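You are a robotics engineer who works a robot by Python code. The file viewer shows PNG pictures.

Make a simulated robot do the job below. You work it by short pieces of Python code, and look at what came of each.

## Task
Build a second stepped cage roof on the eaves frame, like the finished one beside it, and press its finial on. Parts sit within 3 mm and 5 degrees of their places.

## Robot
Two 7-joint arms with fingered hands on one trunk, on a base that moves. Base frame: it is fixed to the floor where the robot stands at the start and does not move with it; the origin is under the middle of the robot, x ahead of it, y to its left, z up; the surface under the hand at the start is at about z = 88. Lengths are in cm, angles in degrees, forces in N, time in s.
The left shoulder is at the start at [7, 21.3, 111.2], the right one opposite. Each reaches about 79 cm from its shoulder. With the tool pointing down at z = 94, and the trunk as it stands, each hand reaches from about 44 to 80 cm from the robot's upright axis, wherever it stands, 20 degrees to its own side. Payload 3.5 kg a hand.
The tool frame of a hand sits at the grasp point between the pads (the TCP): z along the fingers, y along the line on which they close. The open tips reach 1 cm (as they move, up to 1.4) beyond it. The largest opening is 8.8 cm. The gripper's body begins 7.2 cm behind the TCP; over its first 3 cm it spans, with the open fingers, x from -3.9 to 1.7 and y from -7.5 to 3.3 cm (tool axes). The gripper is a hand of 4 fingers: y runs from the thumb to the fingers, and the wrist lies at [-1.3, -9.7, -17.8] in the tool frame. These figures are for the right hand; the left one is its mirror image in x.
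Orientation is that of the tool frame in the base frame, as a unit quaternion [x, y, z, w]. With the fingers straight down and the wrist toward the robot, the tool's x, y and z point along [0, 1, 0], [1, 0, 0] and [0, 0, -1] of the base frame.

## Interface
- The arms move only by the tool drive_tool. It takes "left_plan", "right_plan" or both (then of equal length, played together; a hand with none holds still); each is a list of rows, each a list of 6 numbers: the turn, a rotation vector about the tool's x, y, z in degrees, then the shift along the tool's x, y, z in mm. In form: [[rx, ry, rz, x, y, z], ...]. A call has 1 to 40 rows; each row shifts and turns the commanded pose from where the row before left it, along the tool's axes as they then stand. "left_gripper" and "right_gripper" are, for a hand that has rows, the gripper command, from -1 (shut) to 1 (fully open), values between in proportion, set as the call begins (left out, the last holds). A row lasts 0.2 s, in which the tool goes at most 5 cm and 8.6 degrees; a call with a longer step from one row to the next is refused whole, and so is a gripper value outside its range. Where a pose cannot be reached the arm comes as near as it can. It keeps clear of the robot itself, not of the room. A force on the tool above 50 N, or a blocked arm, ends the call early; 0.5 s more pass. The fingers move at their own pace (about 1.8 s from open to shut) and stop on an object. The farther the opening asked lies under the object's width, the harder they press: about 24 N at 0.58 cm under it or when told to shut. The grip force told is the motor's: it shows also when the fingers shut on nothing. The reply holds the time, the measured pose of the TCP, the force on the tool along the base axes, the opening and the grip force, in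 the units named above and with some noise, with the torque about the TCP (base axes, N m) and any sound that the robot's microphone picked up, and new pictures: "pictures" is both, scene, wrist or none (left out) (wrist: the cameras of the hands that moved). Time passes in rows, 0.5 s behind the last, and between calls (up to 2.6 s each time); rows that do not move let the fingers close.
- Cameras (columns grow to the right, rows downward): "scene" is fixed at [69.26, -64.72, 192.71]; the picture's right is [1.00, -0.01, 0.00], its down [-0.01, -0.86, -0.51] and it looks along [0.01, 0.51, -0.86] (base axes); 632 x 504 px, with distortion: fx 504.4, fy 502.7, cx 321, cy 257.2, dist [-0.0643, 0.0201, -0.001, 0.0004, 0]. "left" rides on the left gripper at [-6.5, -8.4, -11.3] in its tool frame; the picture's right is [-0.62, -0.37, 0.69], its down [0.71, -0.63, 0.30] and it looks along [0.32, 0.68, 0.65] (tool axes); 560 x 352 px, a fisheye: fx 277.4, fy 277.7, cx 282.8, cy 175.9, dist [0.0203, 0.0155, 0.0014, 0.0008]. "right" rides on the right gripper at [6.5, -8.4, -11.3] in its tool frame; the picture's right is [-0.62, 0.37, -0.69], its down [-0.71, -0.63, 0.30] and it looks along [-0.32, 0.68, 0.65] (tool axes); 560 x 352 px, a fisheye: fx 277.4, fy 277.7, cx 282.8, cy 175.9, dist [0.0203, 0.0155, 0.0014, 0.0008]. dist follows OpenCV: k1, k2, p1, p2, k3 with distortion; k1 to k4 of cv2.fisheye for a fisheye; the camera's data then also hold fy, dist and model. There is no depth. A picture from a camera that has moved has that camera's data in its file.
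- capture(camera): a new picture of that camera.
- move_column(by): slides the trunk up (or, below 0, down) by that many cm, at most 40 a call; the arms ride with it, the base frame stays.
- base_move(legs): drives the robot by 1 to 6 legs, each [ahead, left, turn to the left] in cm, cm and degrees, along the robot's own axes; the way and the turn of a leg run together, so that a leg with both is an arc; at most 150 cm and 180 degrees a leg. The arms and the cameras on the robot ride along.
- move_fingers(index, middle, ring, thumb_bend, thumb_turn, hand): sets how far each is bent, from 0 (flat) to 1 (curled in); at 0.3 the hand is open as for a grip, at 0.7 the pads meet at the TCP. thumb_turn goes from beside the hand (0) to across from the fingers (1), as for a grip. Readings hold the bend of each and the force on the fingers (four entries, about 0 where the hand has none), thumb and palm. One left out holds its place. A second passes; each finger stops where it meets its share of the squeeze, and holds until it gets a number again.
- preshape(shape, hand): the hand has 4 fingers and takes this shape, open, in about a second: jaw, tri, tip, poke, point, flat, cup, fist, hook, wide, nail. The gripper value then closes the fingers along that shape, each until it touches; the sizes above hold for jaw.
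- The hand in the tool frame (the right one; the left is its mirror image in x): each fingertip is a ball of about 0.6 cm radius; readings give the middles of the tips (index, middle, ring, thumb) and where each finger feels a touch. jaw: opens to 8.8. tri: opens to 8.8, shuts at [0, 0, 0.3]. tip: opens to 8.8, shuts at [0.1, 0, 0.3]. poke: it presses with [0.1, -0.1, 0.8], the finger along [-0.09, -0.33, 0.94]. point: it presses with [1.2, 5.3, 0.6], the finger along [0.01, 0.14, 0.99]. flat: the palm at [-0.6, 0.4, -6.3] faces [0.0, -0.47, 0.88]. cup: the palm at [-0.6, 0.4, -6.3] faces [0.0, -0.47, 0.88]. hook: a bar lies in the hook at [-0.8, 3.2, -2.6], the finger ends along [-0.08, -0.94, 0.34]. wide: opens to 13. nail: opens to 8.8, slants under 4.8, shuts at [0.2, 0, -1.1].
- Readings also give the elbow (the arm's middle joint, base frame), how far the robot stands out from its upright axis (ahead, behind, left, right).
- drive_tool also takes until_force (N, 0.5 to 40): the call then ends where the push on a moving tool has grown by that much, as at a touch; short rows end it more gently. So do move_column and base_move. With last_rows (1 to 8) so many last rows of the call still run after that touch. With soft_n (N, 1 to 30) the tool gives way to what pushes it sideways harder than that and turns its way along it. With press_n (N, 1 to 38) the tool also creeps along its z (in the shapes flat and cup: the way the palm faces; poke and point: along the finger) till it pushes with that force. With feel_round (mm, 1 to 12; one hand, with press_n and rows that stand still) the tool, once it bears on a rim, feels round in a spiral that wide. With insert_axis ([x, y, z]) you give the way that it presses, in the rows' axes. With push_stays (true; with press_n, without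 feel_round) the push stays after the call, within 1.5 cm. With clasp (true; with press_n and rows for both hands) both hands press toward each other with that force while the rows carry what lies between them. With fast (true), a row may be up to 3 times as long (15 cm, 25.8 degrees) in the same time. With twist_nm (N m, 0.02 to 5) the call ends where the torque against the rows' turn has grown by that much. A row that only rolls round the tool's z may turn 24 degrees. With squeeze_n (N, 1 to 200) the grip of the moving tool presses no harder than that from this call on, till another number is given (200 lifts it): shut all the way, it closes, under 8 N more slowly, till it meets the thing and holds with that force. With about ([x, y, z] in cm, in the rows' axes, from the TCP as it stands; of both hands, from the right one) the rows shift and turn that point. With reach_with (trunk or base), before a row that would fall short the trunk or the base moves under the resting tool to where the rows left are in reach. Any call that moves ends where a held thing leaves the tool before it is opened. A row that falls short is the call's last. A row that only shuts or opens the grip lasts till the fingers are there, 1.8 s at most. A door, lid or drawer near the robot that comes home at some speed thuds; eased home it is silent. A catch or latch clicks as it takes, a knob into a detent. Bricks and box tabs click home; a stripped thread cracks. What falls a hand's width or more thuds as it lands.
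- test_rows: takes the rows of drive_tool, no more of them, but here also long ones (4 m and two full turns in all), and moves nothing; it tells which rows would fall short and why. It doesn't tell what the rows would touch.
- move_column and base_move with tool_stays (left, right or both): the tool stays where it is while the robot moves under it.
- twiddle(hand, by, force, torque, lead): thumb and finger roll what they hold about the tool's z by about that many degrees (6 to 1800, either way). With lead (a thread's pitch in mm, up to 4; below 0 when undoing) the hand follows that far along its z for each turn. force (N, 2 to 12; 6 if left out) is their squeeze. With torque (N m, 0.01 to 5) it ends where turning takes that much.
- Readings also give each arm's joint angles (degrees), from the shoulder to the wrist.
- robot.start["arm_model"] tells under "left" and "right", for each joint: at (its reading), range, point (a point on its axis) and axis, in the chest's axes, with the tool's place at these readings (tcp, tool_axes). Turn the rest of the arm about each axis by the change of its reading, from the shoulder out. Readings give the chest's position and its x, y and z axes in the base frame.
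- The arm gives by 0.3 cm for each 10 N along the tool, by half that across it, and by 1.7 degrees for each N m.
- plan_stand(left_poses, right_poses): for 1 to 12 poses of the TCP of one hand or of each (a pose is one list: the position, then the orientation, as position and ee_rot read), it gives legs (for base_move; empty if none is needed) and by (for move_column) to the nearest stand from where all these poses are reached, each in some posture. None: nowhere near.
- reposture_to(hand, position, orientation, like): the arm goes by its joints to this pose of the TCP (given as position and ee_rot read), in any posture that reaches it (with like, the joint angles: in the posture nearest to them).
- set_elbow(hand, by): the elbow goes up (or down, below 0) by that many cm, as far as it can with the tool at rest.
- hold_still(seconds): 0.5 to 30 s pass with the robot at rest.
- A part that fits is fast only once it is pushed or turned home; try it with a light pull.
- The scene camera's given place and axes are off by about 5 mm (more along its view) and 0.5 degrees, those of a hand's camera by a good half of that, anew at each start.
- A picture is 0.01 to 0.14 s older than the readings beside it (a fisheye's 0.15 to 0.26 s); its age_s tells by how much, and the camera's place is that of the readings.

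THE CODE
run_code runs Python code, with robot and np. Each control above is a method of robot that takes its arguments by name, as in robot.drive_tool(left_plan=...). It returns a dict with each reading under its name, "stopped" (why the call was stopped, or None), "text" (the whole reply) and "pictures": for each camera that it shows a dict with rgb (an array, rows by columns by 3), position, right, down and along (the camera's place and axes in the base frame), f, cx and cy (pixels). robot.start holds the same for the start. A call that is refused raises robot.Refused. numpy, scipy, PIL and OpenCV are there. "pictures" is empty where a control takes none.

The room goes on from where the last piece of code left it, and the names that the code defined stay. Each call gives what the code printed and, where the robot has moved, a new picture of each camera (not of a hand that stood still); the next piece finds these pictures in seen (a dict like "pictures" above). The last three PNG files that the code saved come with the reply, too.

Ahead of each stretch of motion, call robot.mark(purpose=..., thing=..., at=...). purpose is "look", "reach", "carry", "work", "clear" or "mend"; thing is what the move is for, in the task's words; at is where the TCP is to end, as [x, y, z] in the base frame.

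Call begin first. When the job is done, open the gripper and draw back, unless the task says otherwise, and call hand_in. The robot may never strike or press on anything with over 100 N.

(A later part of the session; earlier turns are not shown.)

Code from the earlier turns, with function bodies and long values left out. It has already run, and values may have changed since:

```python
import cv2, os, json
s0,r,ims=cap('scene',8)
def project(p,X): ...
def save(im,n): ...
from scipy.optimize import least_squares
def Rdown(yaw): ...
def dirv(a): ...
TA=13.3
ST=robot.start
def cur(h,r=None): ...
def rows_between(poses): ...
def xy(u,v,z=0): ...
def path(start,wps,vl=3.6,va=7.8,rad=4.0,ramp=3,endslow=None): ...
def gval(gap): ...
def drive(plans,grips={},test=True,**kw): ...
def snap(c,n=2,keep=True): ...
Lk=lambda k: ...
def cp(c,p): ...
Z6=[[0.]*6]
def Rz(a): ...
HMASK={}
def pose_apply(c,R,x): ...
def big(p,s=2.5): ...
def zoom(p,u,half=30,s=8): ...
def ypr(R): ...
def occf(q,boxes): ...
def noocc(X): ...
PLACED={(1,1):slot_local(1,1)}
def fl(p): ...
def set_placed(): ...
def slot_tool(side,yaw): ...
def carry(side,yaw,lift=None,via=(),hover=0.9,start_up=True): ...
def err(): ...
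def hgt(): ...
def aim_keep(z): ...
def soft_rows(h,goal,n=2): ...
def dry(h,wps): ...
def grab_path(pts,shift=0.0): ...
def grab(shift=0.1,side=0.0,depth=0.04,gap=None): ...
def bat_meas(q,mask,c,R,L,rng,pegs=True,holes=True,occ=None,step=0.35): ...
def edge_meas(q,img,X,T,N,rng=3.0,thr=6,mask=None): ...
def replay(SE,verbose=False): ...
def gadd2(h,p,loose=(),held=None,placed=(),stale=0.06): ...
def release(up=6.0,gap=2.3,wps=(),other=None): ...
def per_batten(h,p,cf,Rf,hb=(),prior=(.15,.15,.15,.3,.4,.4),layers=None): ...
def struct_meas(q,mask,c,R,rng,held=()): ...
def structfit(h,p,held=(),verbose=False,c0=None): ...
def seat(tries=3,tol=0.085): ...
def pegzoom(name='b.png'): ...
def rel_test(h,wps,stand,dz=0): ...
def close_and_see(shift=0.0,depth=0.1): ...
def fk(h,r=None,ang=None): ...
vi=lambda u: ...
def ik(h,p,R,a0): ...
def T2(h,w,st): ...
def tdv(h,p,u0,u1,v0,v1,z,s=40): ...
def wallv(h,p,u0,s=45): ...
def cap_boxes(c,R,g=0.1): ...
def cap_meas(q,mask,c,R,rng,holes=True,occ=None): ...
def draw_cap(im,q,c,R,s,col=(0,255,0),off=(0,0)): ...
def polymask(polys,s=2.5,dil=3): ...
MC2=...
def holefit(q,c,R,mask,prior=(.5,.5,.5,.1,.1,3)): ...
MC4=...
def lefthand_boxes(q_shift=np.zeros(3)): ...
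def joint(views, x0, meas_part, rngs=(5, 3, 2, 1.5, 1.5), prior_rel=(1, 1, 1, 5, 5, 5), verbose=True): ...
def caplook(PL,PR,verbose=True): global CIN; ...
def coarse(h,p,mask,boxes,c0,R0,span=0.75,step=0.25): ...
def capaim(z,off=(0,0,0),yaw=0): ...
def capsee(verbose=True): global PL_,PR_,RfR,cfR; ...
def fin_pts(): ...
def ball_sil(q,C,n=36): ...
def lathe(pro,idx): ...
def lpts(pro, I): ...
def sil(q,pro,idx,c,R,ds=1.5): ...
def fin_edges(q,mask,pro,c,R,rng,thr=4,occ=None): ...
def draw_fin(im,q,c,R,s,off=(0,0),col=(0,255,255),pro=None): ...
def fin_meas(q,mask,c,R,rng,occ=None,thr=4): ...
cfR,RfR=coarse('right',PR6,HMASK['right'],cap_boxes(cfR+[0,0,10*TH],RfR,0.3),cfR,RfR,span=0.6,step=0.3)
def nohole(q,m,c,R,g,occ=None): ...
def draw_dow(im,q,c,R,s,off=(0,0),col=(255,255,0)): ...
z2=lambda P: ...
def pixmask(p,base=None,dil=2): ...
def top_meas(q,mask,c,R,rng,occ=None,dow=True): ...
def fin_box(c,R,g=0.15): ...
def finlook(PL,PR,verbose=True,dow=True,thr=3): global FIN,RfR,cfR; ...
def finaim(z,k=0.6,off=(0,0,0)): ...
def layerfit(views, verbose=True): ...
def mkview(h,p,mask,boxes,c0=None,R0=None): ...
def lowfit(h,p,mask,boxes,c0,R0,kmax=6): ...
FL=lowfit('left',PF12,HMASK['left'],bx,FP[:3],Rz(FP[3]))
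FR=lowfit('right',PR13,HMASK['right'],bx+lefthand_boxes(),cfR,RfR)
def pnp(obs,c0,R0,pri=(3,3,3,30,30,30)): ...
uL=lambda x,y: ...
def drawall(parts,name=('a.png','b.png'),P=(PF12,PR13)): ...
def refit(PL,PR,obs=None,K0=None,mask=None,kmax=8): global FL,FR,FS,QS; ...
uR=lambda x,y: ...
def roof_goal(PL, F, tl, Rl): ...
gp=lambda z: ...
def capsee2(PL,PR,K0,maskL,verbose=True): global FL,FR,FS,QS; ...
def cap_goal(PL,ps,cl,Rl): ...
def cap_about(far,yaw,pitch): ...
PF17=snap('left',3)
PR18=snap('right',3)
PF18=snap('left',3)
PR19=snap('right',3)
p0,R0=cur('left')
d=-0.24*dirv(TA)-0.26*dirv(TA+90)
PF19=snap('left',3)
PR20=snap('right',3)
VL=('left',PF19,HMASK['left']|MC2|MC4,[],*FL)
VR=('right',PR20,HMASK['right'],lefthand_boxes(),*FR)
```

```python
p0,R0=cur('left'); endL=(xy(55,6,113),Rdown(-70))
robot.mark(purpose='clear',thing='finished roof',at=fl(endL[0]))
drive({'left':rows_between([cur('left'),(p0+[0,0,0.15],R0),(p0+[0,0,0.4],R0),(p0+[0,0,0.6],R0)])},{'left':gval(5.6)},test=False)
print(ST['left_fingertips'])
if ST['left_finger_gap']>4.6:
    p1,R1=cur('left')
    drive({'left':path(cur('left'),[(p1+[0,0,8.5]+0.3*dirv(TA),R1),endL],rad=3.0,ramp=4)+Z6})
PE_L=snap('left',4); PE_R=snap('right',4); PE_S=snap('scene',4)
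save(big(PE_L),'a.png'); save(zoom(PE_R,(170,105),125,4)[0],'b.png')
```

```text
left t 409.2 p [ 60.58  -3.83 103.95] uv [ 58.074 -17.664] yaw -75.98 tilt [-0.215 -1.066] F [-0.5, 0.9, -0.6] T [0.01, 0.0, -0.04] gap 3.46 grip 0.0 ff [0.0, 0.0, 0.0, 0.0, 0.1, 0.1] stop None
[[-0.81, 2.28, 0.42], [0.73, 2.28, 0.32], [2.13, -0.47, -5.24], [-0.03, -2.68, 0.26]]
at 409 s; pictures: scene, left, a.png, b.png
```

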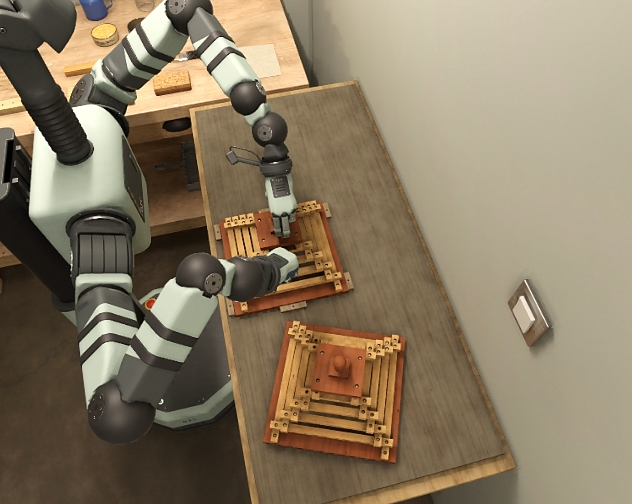

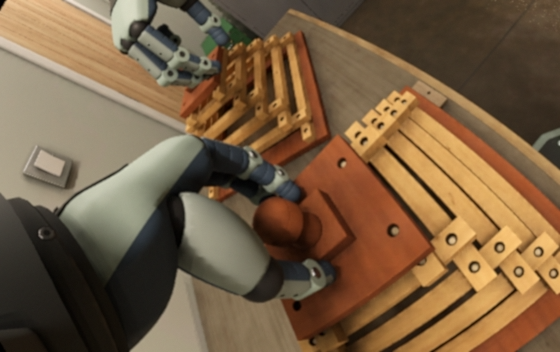

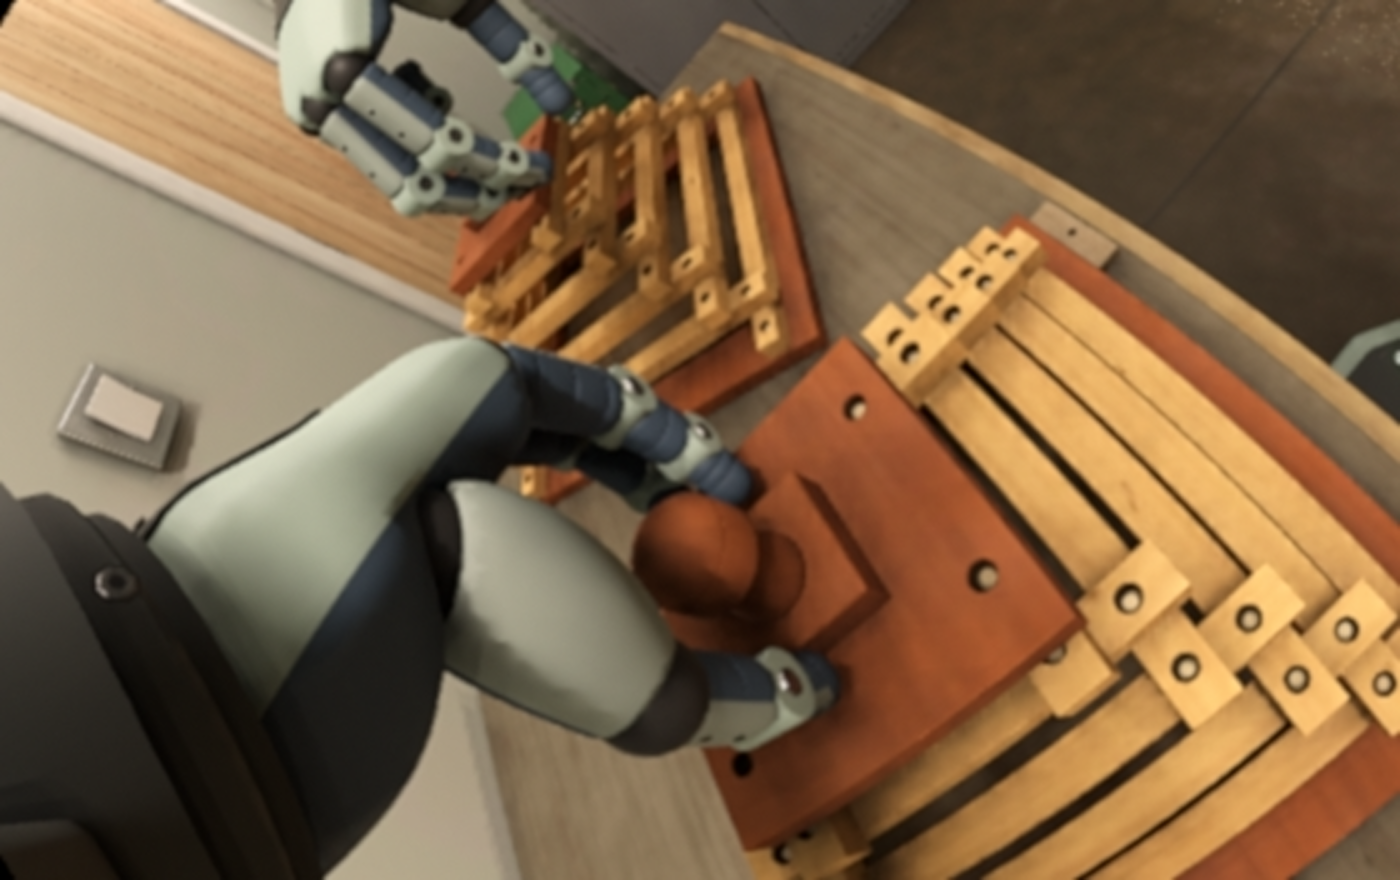

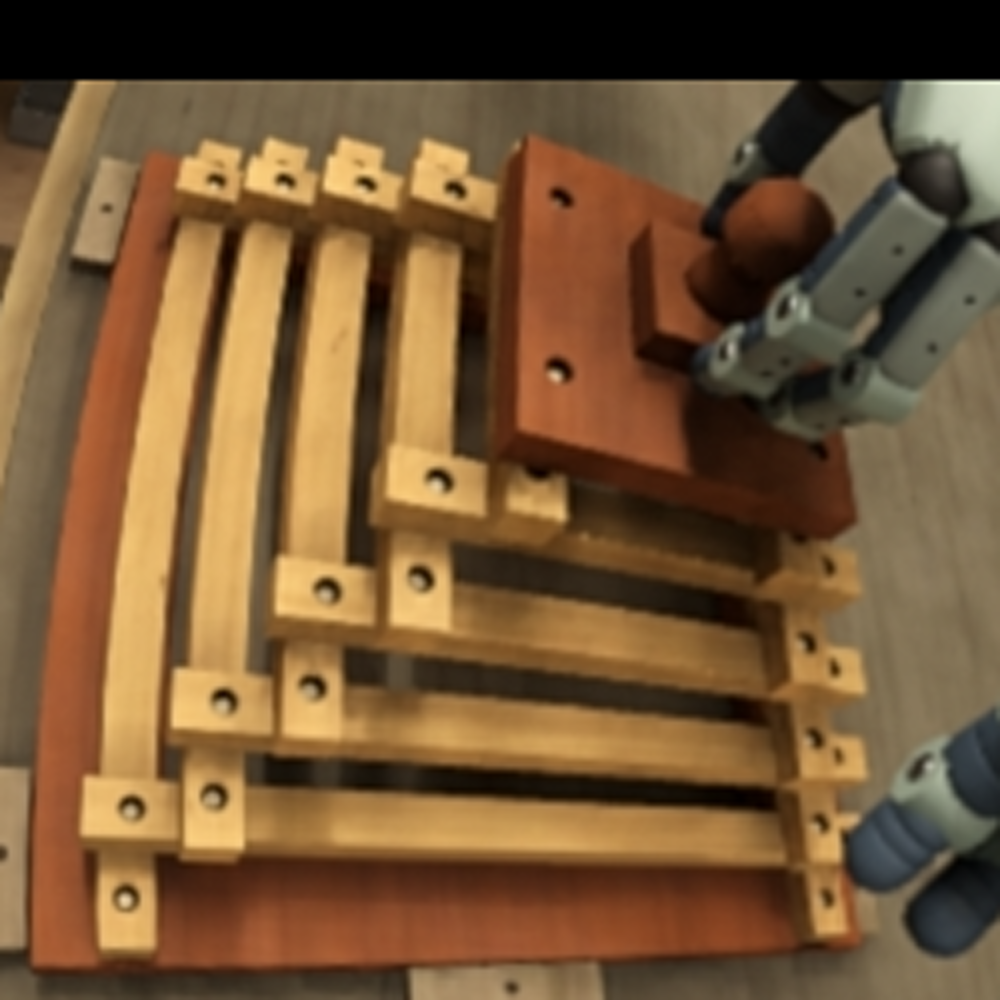

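```python
p1,R1=cur('left')
drive({'left':path(cur('left'),[(p1+[0,0,8.5]+0.3*dirv(TA),R1),endL],rad=3.0,ramp=5)+Z6},{'left':gval(6.0)},squeeze_n=10)
PE_L=snap('left',4); PE_R=snap('right',4); PE_S=snap('scene',4)
save(big(PE_L),'a.png'); save(zoom(PE_R,(170,105),125,4)[0],'b.png')
```

```text
left t 412.6 p [ 52.35  18.52 113.09] uv [55.206  5.98 ] yaw -70.08 tilt [ 0.133 -0.093] F [-0.1, 0.2, -0.6] T [0.0, -0.01, 0.01] gap 6.26 grip 0.1 ff [0.0, 0.0, 0.0, 0.0, 0.1, 0.1] stop None
at 413 s; pictures: scene, left, a.png, b.png
```

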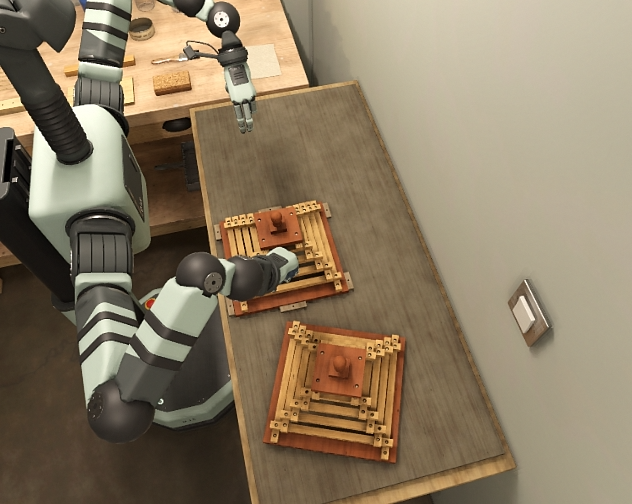

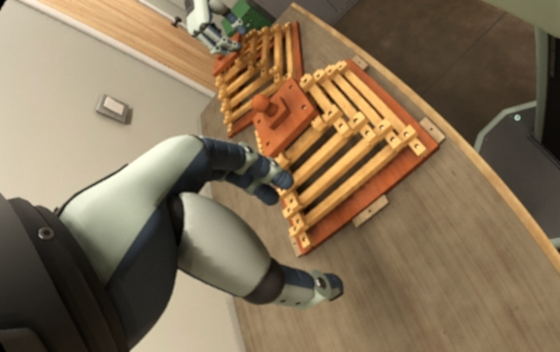

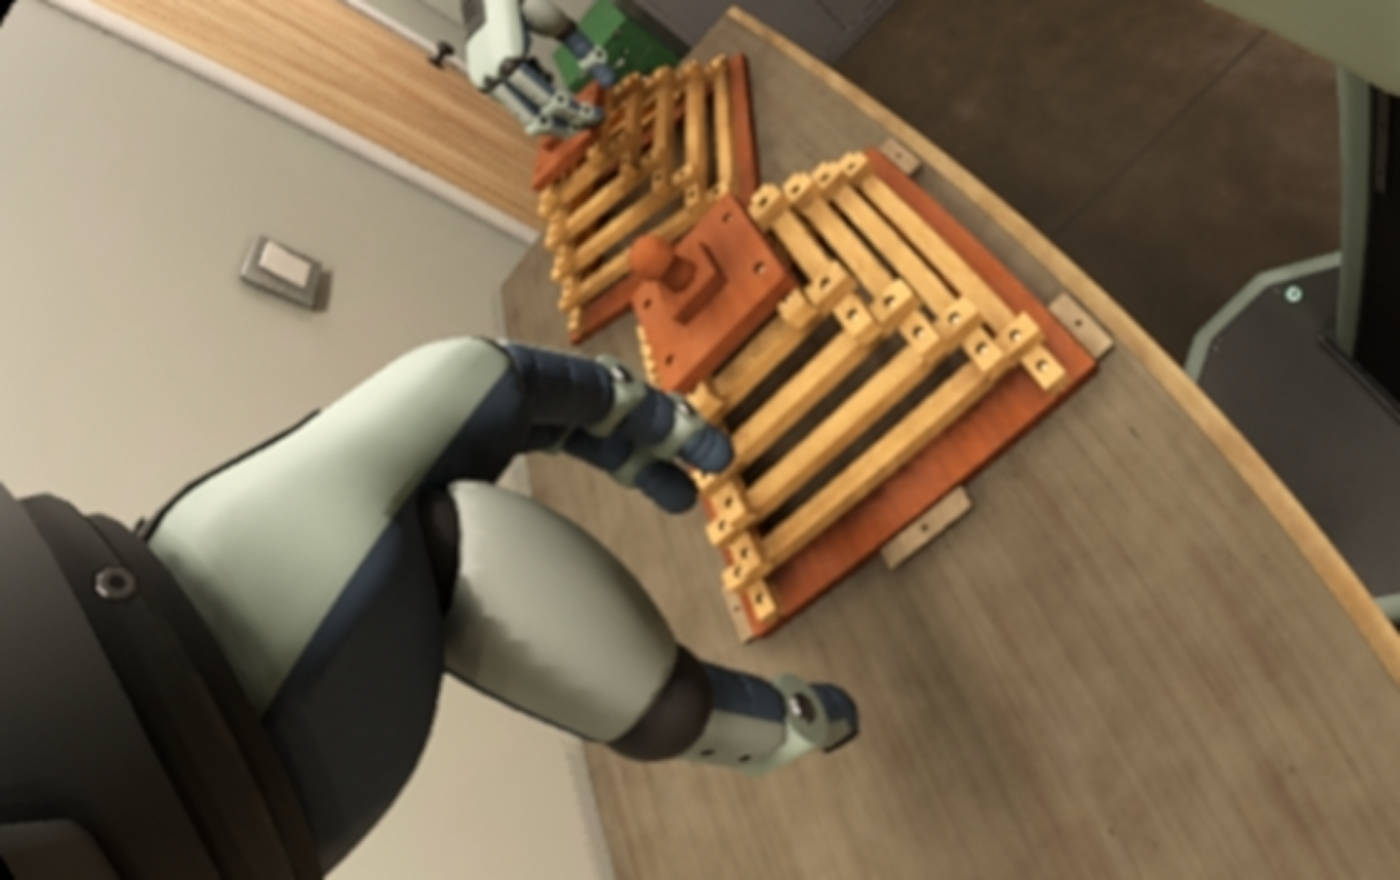

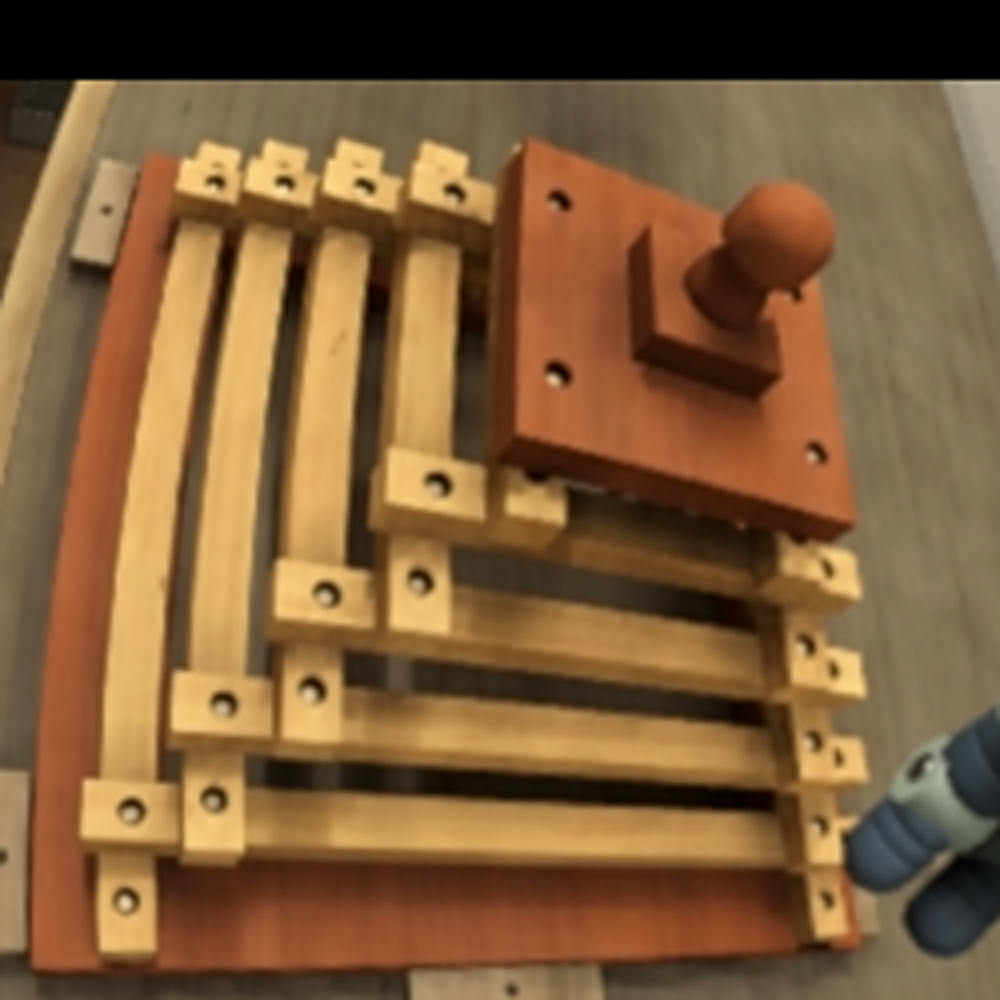

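```python
ME=polymask([[(0,480),(150,520),(460,335),(620,355),(735,440),(730,475),(690,515),(600,480),(520,460),(640,580),(700,650),(850,685),(860,740),(760,775),(640,760),(450,670),(320,880),(0,880)]])
VL=mkview('left',PE_L,ME,[]); VR=mkview('right',PE_R,HMASK['right'],[],cfR,RfR)
L=layerfit([VL,VR]); print('dist',np.hypot(L[:,0],L[:,1]).round(2))
L=layerfit([VL,VR,('left',PF19,HMASK['left']|MC2|MC4,[],*FL)],usecap=False)
def cm(q,mask,c,R,g,occ=None): return cap_meas(q,mask,c,R,g,False,occf(q,fin_box(c+R[:,2]*1.2,R,0.3)))
rel,ps=joint([VL,VR],(np.array([-.1,-.1,12.02]),np.eye(3)),cm,rngs=(3,2,1.5,1.5)); print('cap',rel[0],ypr(rel[1]))
qs=[cp('left',PE_L),cp('right',PE_R)]; x=np.zeros(6); f0_=(np.array([0,0,1.2]),np.eye(3))
for rng in (2,2,1.5):
    cl,Rl=pose_apply(*f0_,x); ms=[fin_meas(q,None,p[2]+p[3]@cl,p[3]@Rl,rng,thr=3) for q,p in zip(qs,ps)]
    def rs(x):
        cl,Rl=pose_apply(*f0_,x); r=np.concatenate([((project(q,m[0]@(p[3]@Rl).T+p[2]+p[3]@cl)-m[1])*m[2]).sum(1)/0.3 for q,p,m in zip(qs,ps,ms)])
        return np.r_[np.sign(r)*np.sqrt(np.log1p(r*r)),x/[.3,.3,.3,5,5,.01]]
    x=least_squares(rs,x).x
print('finial off its seat (cm, deg)',x)
out=[]
for q,p,pic,v in zip(qs,ps,(PE_L,PE_R),(VL,VR)):
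    hf,s=(110,4) if v[0]=='left' else (110,4); im,off=zoom(pic,project(q,p[0]+[0,0,4])[0],hf,s)
    draw_cap(im,q,p[2],p[3],s,(0,255,255),off); draw_fin(im,q,p[2]+p[3][:,2]*1.2,p[3],s,off,(255,255,0))
    for (kk,ss),(a,b) in PLACED.items():
        for e in (-1,1):
            X=p[0]+p[1]@(a+b@[e*Lk(kk)/2,0,0]); u=(project(q,X)[0]-off+0.5)*s-0.5; cv2.circle(im,tuple(int(z) for z in u),2,(0,255,0),-1)
    out.append(im)
save(np.hstack(out),'a.png')
```

```text
u   [0.04 0.08 0.09 0.1  0.12 0.12 0.13 0.1  0.09 0.1 ] 
v   [ 0.02  0.05  0.05  0.08  0.09  0.05  0.03 -0.   -0.01  0.  ] 
yaw [-0.06 -0.    0.01  0.08 -0.04 -0.08 -0.21 -0.2  -0.34 -0.62] pitch -0.0126 sd top [0.012 0.013 0.096] [[83, 109, 111, 99, 92, 49, 56, 30, 19, 11, 81], [102, 59, 71, 56, 77, 52, 68, 66, 33, 17, 114]]
   frame poses [(array([ 0.06 , -0.068, -0.04 ]), array([13.093,  0.078,  0.146])), (array([ 0.105,  0.102, -0.045]), array([12.976, -0.052,  0.016]))]
dist [0.04 0.09 0.11 0.13 0.15 0.13 0.13 0.1  0.09 0.1 ]
u   [0.05 0.08 0.12 0.11 0.14 0.15 0.13 0.12 0.08 0.08] 
v   [ 0.01  0.04  0.05  0.08  0.09  0.05  0.02 -0.01 -0.01 -0.01] 
yaw [-0.06 -0.02  0.    0.04 -0.03 -0.16 -0.17 -0.19 -0.17 -0.17] pitch -0.0096 sd top [0.052 0.052 0.313] [[83, 109, 111, 99, 92, 49, 56, 30, 19, 11], [102, 59, 71, 56, 77, 52, 68, 66, 33, 17], [34, 45, 24, 41, 48, 59, 43, 56, 24, 8]]
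   frame poses [(array([ 0.052, -0.071, -0.04 ]), array([13.119,  0.006,  0.07 ])), (array([ 0.097,  0.111, -0.048]), array([12.976, -0.138,  0.103])), (array([ 0.012, -0.049,  0.127]), array([13.071, -0.004,  0.184]))]
    k0:n265 0.13/0.17 k1:n221 -0.14/0.18 k3:n94 0.01/0.18 k7:n83 0.16/0.28
    k0:n33 -0.07/0.14 k1:n24 -0.03/0.03 k3:n23 -0.04/0.08
    k0:n272 0.10/0.22 k1:n148 -0.33/0.34 k3:n85 -0.09/0.20 k7:n100 0.61/0.79 k8:n37 -0.35/0.37
    k0:n36 0.00/0.05 k1:n52 0.04/0.06 k3:n24 -0.25/0.25
   scale -0.006587237987398216 sd rel [0.009 0.01  0.009 0.099 0.095 0.094]
cap [-0.006 -0.038 12.001] [-0.641 -0.125 -0.011]
finial off its seat (cm, deg) [ 0.013  0.006  0.024  0.232 -0.112  0.   ]
at 413 s; pictures: a.png
```

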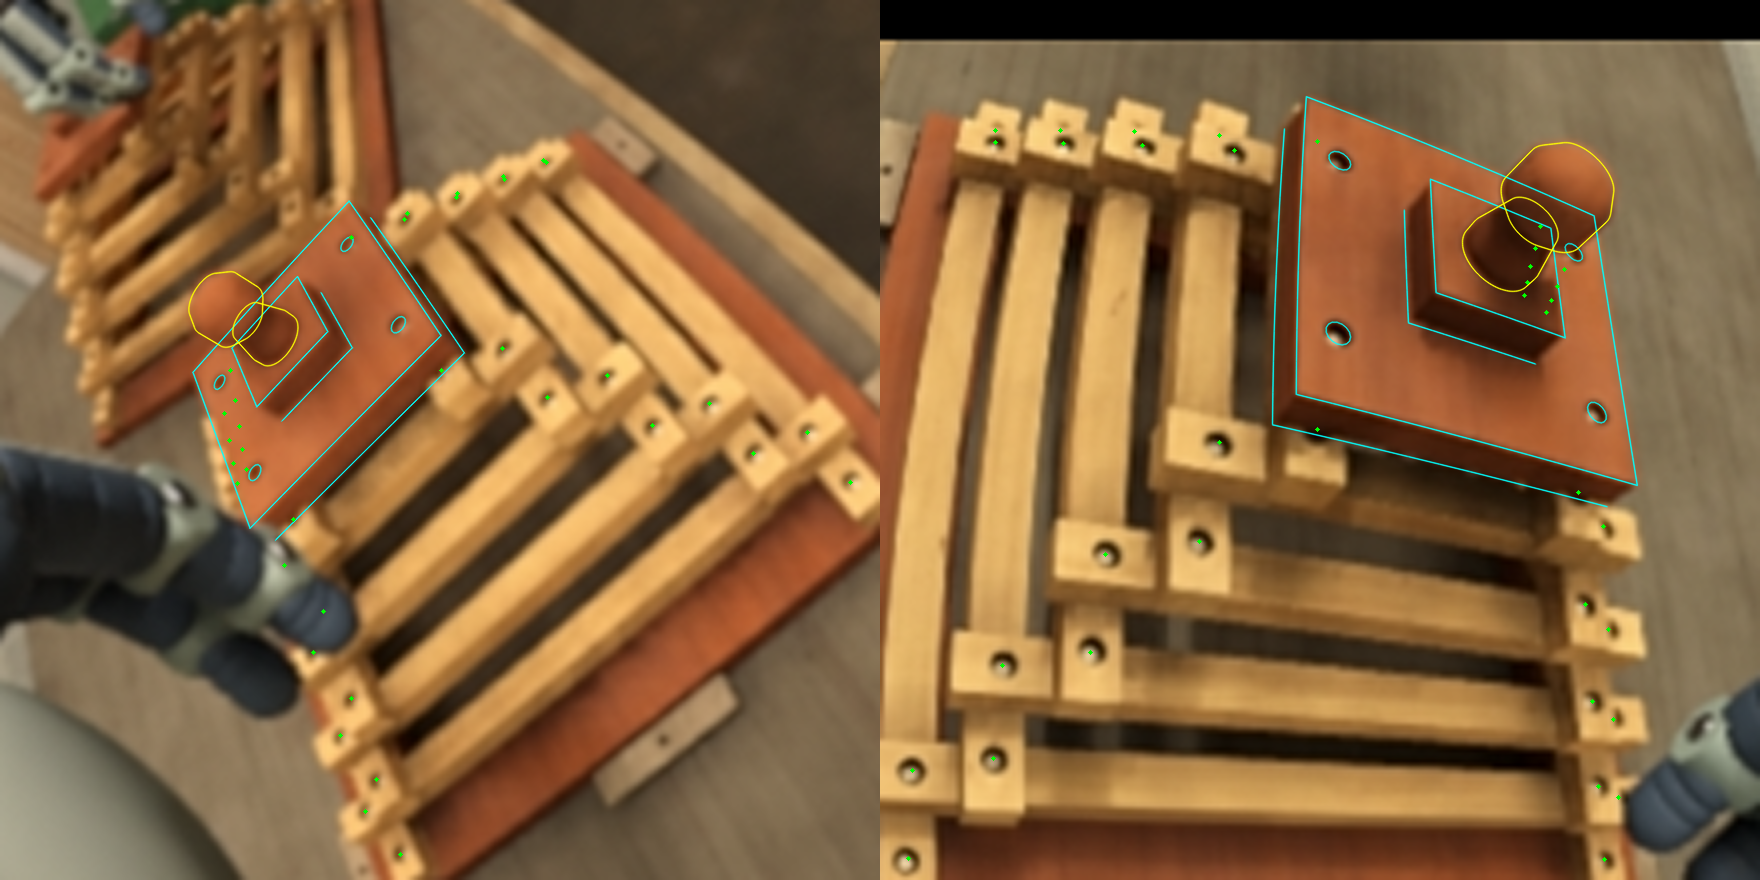

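```python
endR=(xy(50,-42,121),Rdown(35)); p0,R0=cur('right')
robot.mark(purpose='clear',thing='finished roof',at=fl(endR[0]))
wps=[(p0+[0,0,6],R0),endR]; print(dry('right',wps))
drive({'right':path(cur('right'),wps,rad=3.0)+Z6},{'right':gval(6.0)})
PZ=snap('scene',4); save(cv2.resize(PZ['rgb'][170:490,190:450],None,fx=3.5,fy=3.5,interpolation=cv2.INTER_CUBIC),'a.png')
s0=robot.start['pictures']['scene']['rgb'] if 'pictures' in robot.start else None
if s0 is not None: save(np.hstack([cv2.resize(a[260:490,250:570],None,fx=2.5,fy=2.5,interpolation=cv2.INTER_CUBIC) for a in (s0,PZ['rgb'])]),'b.png')
```

```text
right hand would fall short: row 2 (row 2: joint 1, 5 at its end (1 is at the shoulder); short by 8.3 cm and 16.0 degrees; another posture of the arm reaches the last pose; with reach_with the robot looks for a place from which the rows are in reach)
Traceback (most recent call last):
  File "code168", line 4, in <module>
    drive({'right':path(cur('right'),wps,rad=3.0)+Z6},{'right':gval(6.0)})
    ~~~~~^^^^^^^^^^^^^^^^^^^^^^^^^^^^^^^^^^^^^^^^^^^^^^^^^^^^^^^^^^^^^^^^^
  File "code12", line 44, in drive
    if not t.startswith('every'): raise RuntimeError(t)
                                  ^^^^^^^^^^^^^^^^^^^^^
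RuntimeError: right hand would fall short: row 5, 6, 7, 8 (row 5: joint 1, 5 at its end (1 is at the shoulder); short by 2.3 cm and 5.0 degrees; another posture of the arm reaches the last pose; with reach_with the robot looks for a place from which the rows are in reach)
right fingertips at the last pose, as now bent (base frame): [[59.3, -27.8, 120.6], [60.1, -29.1, 120.6], [59.0, -31.4, 125.7], [56.7, -30.5, 120.7]]
at 413 s; pictures: scene
```

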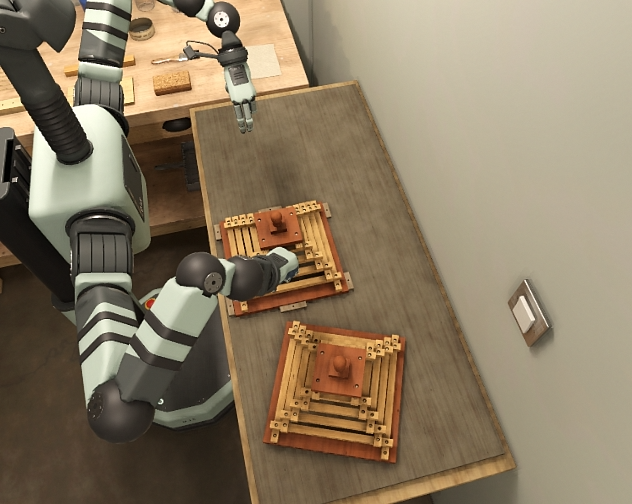

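```python
p0,R0=cur('right'); best=None
for u,v,z,yw in [(55,-43,120,58),(57,-43,120,55),(59,-42,120,50),(62,-40,120,40),(66,-38,120,20)]:
    wps=[(p0+[0,0,5],R0),(xy(u,v,z),Rdown(yw))]; rows=path(cur('right'),wps,rad=3.0)
    t=robot.test_rows(right_plan=rows)['text']; print(u,v,z,yw,t[:60])
    if t.startswith('every'): best=(rows,wps); break
if best:
    robot.mark(purpose='clear',thing='finished roof',at=fl(best[1][-1][0]))
    drive({'right':best[0]+Z6},{'right':gval(6.0)})
PZ=snap('scene',4); save(cv2.resize(PZ['rgb'][170:490,190:450],None,fx=3.5,fy=3.5,interpolation=cv2.INTER_CUBIC),'a.png')
s0=robot.start['pictures']['scene']['rgb']
save(np.hstack([cv2.resize(a[260:490,250:570],None,fx=2.5,fy=2.5,interpolation=cv2.INTER_CUBIC) for a in (s0,PZ['rgb'])]),'b.png')
```

```text
55 -43 120 58 right hand would fall short: row 5, 6, 7 (row 5: joint 1, 5 
57 -43 120 55 right hand would fall short: row 5, 6, 7 (row 5: joint 1, 5 
59 -42 120 50 every row is in reach
right fingertips at the last pose, as 
right t 414.5 p [ 66.95 -27.2  119.87] uv [ 58.897 -41.872] yaw 50.12 tilt [-0.294 -0.137] F [0.1, 0.1, -0.6] T [0.0, 0.0, -0.01] gap 6.21 grip 0.1 ff [0.0, 0.0, 0.0, 0.0, 0.1, 0.0] stop None
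at 414 s; pictures: scene, right, a.png, b.png
```

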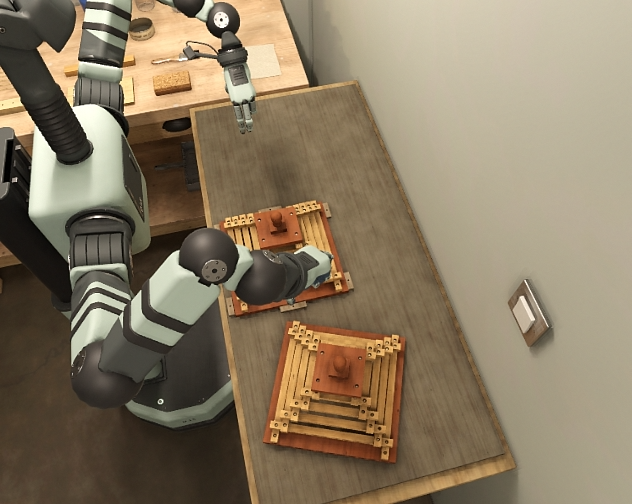

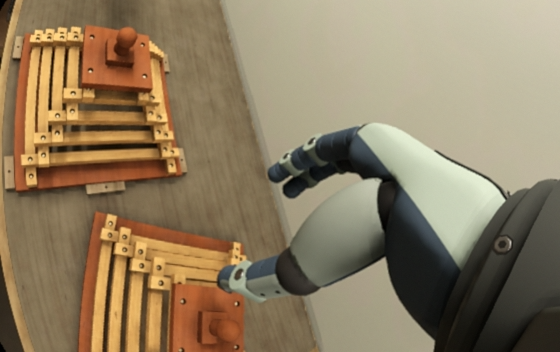

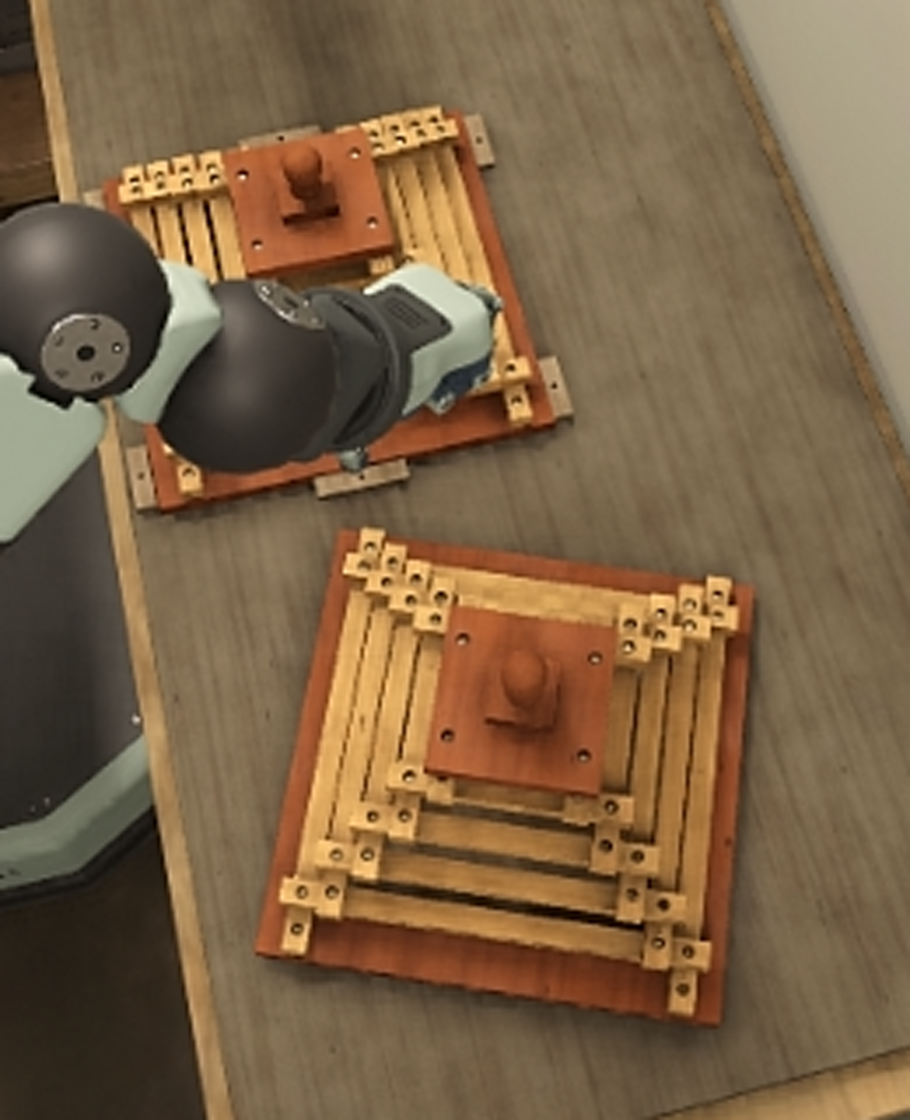

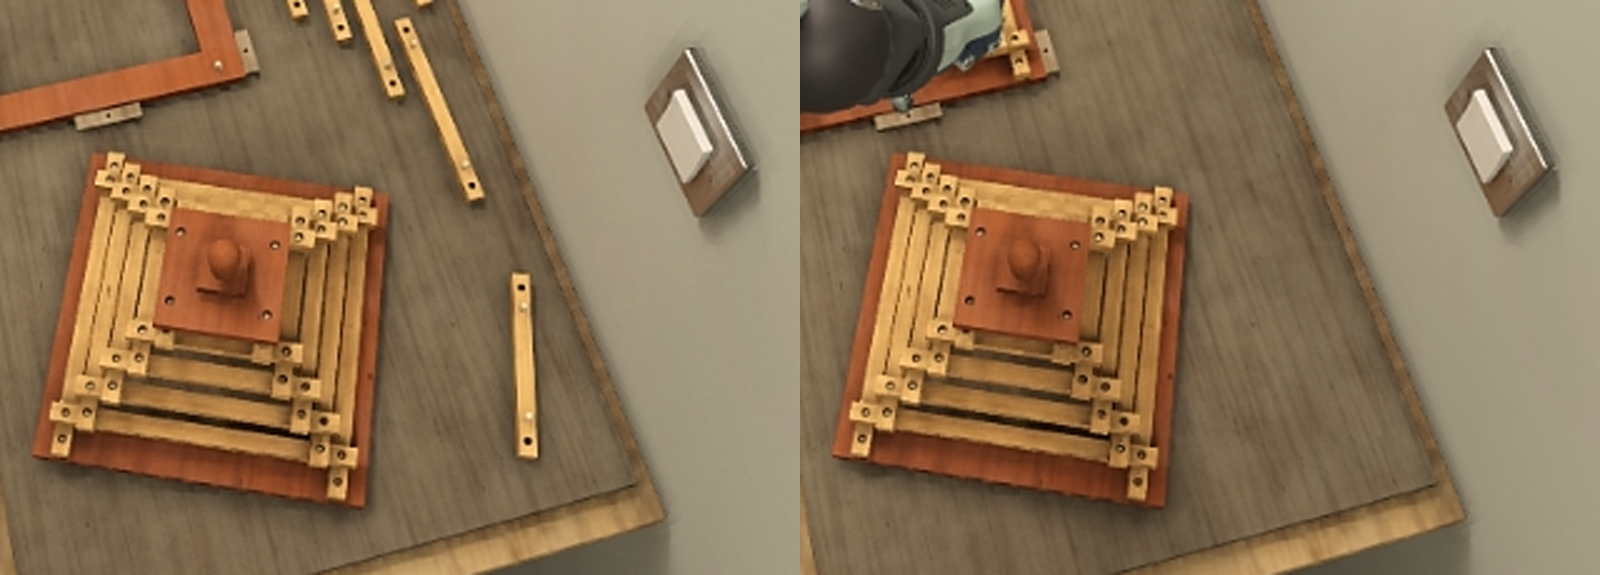

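Request:
hand_in()

```text
Handed in.
```

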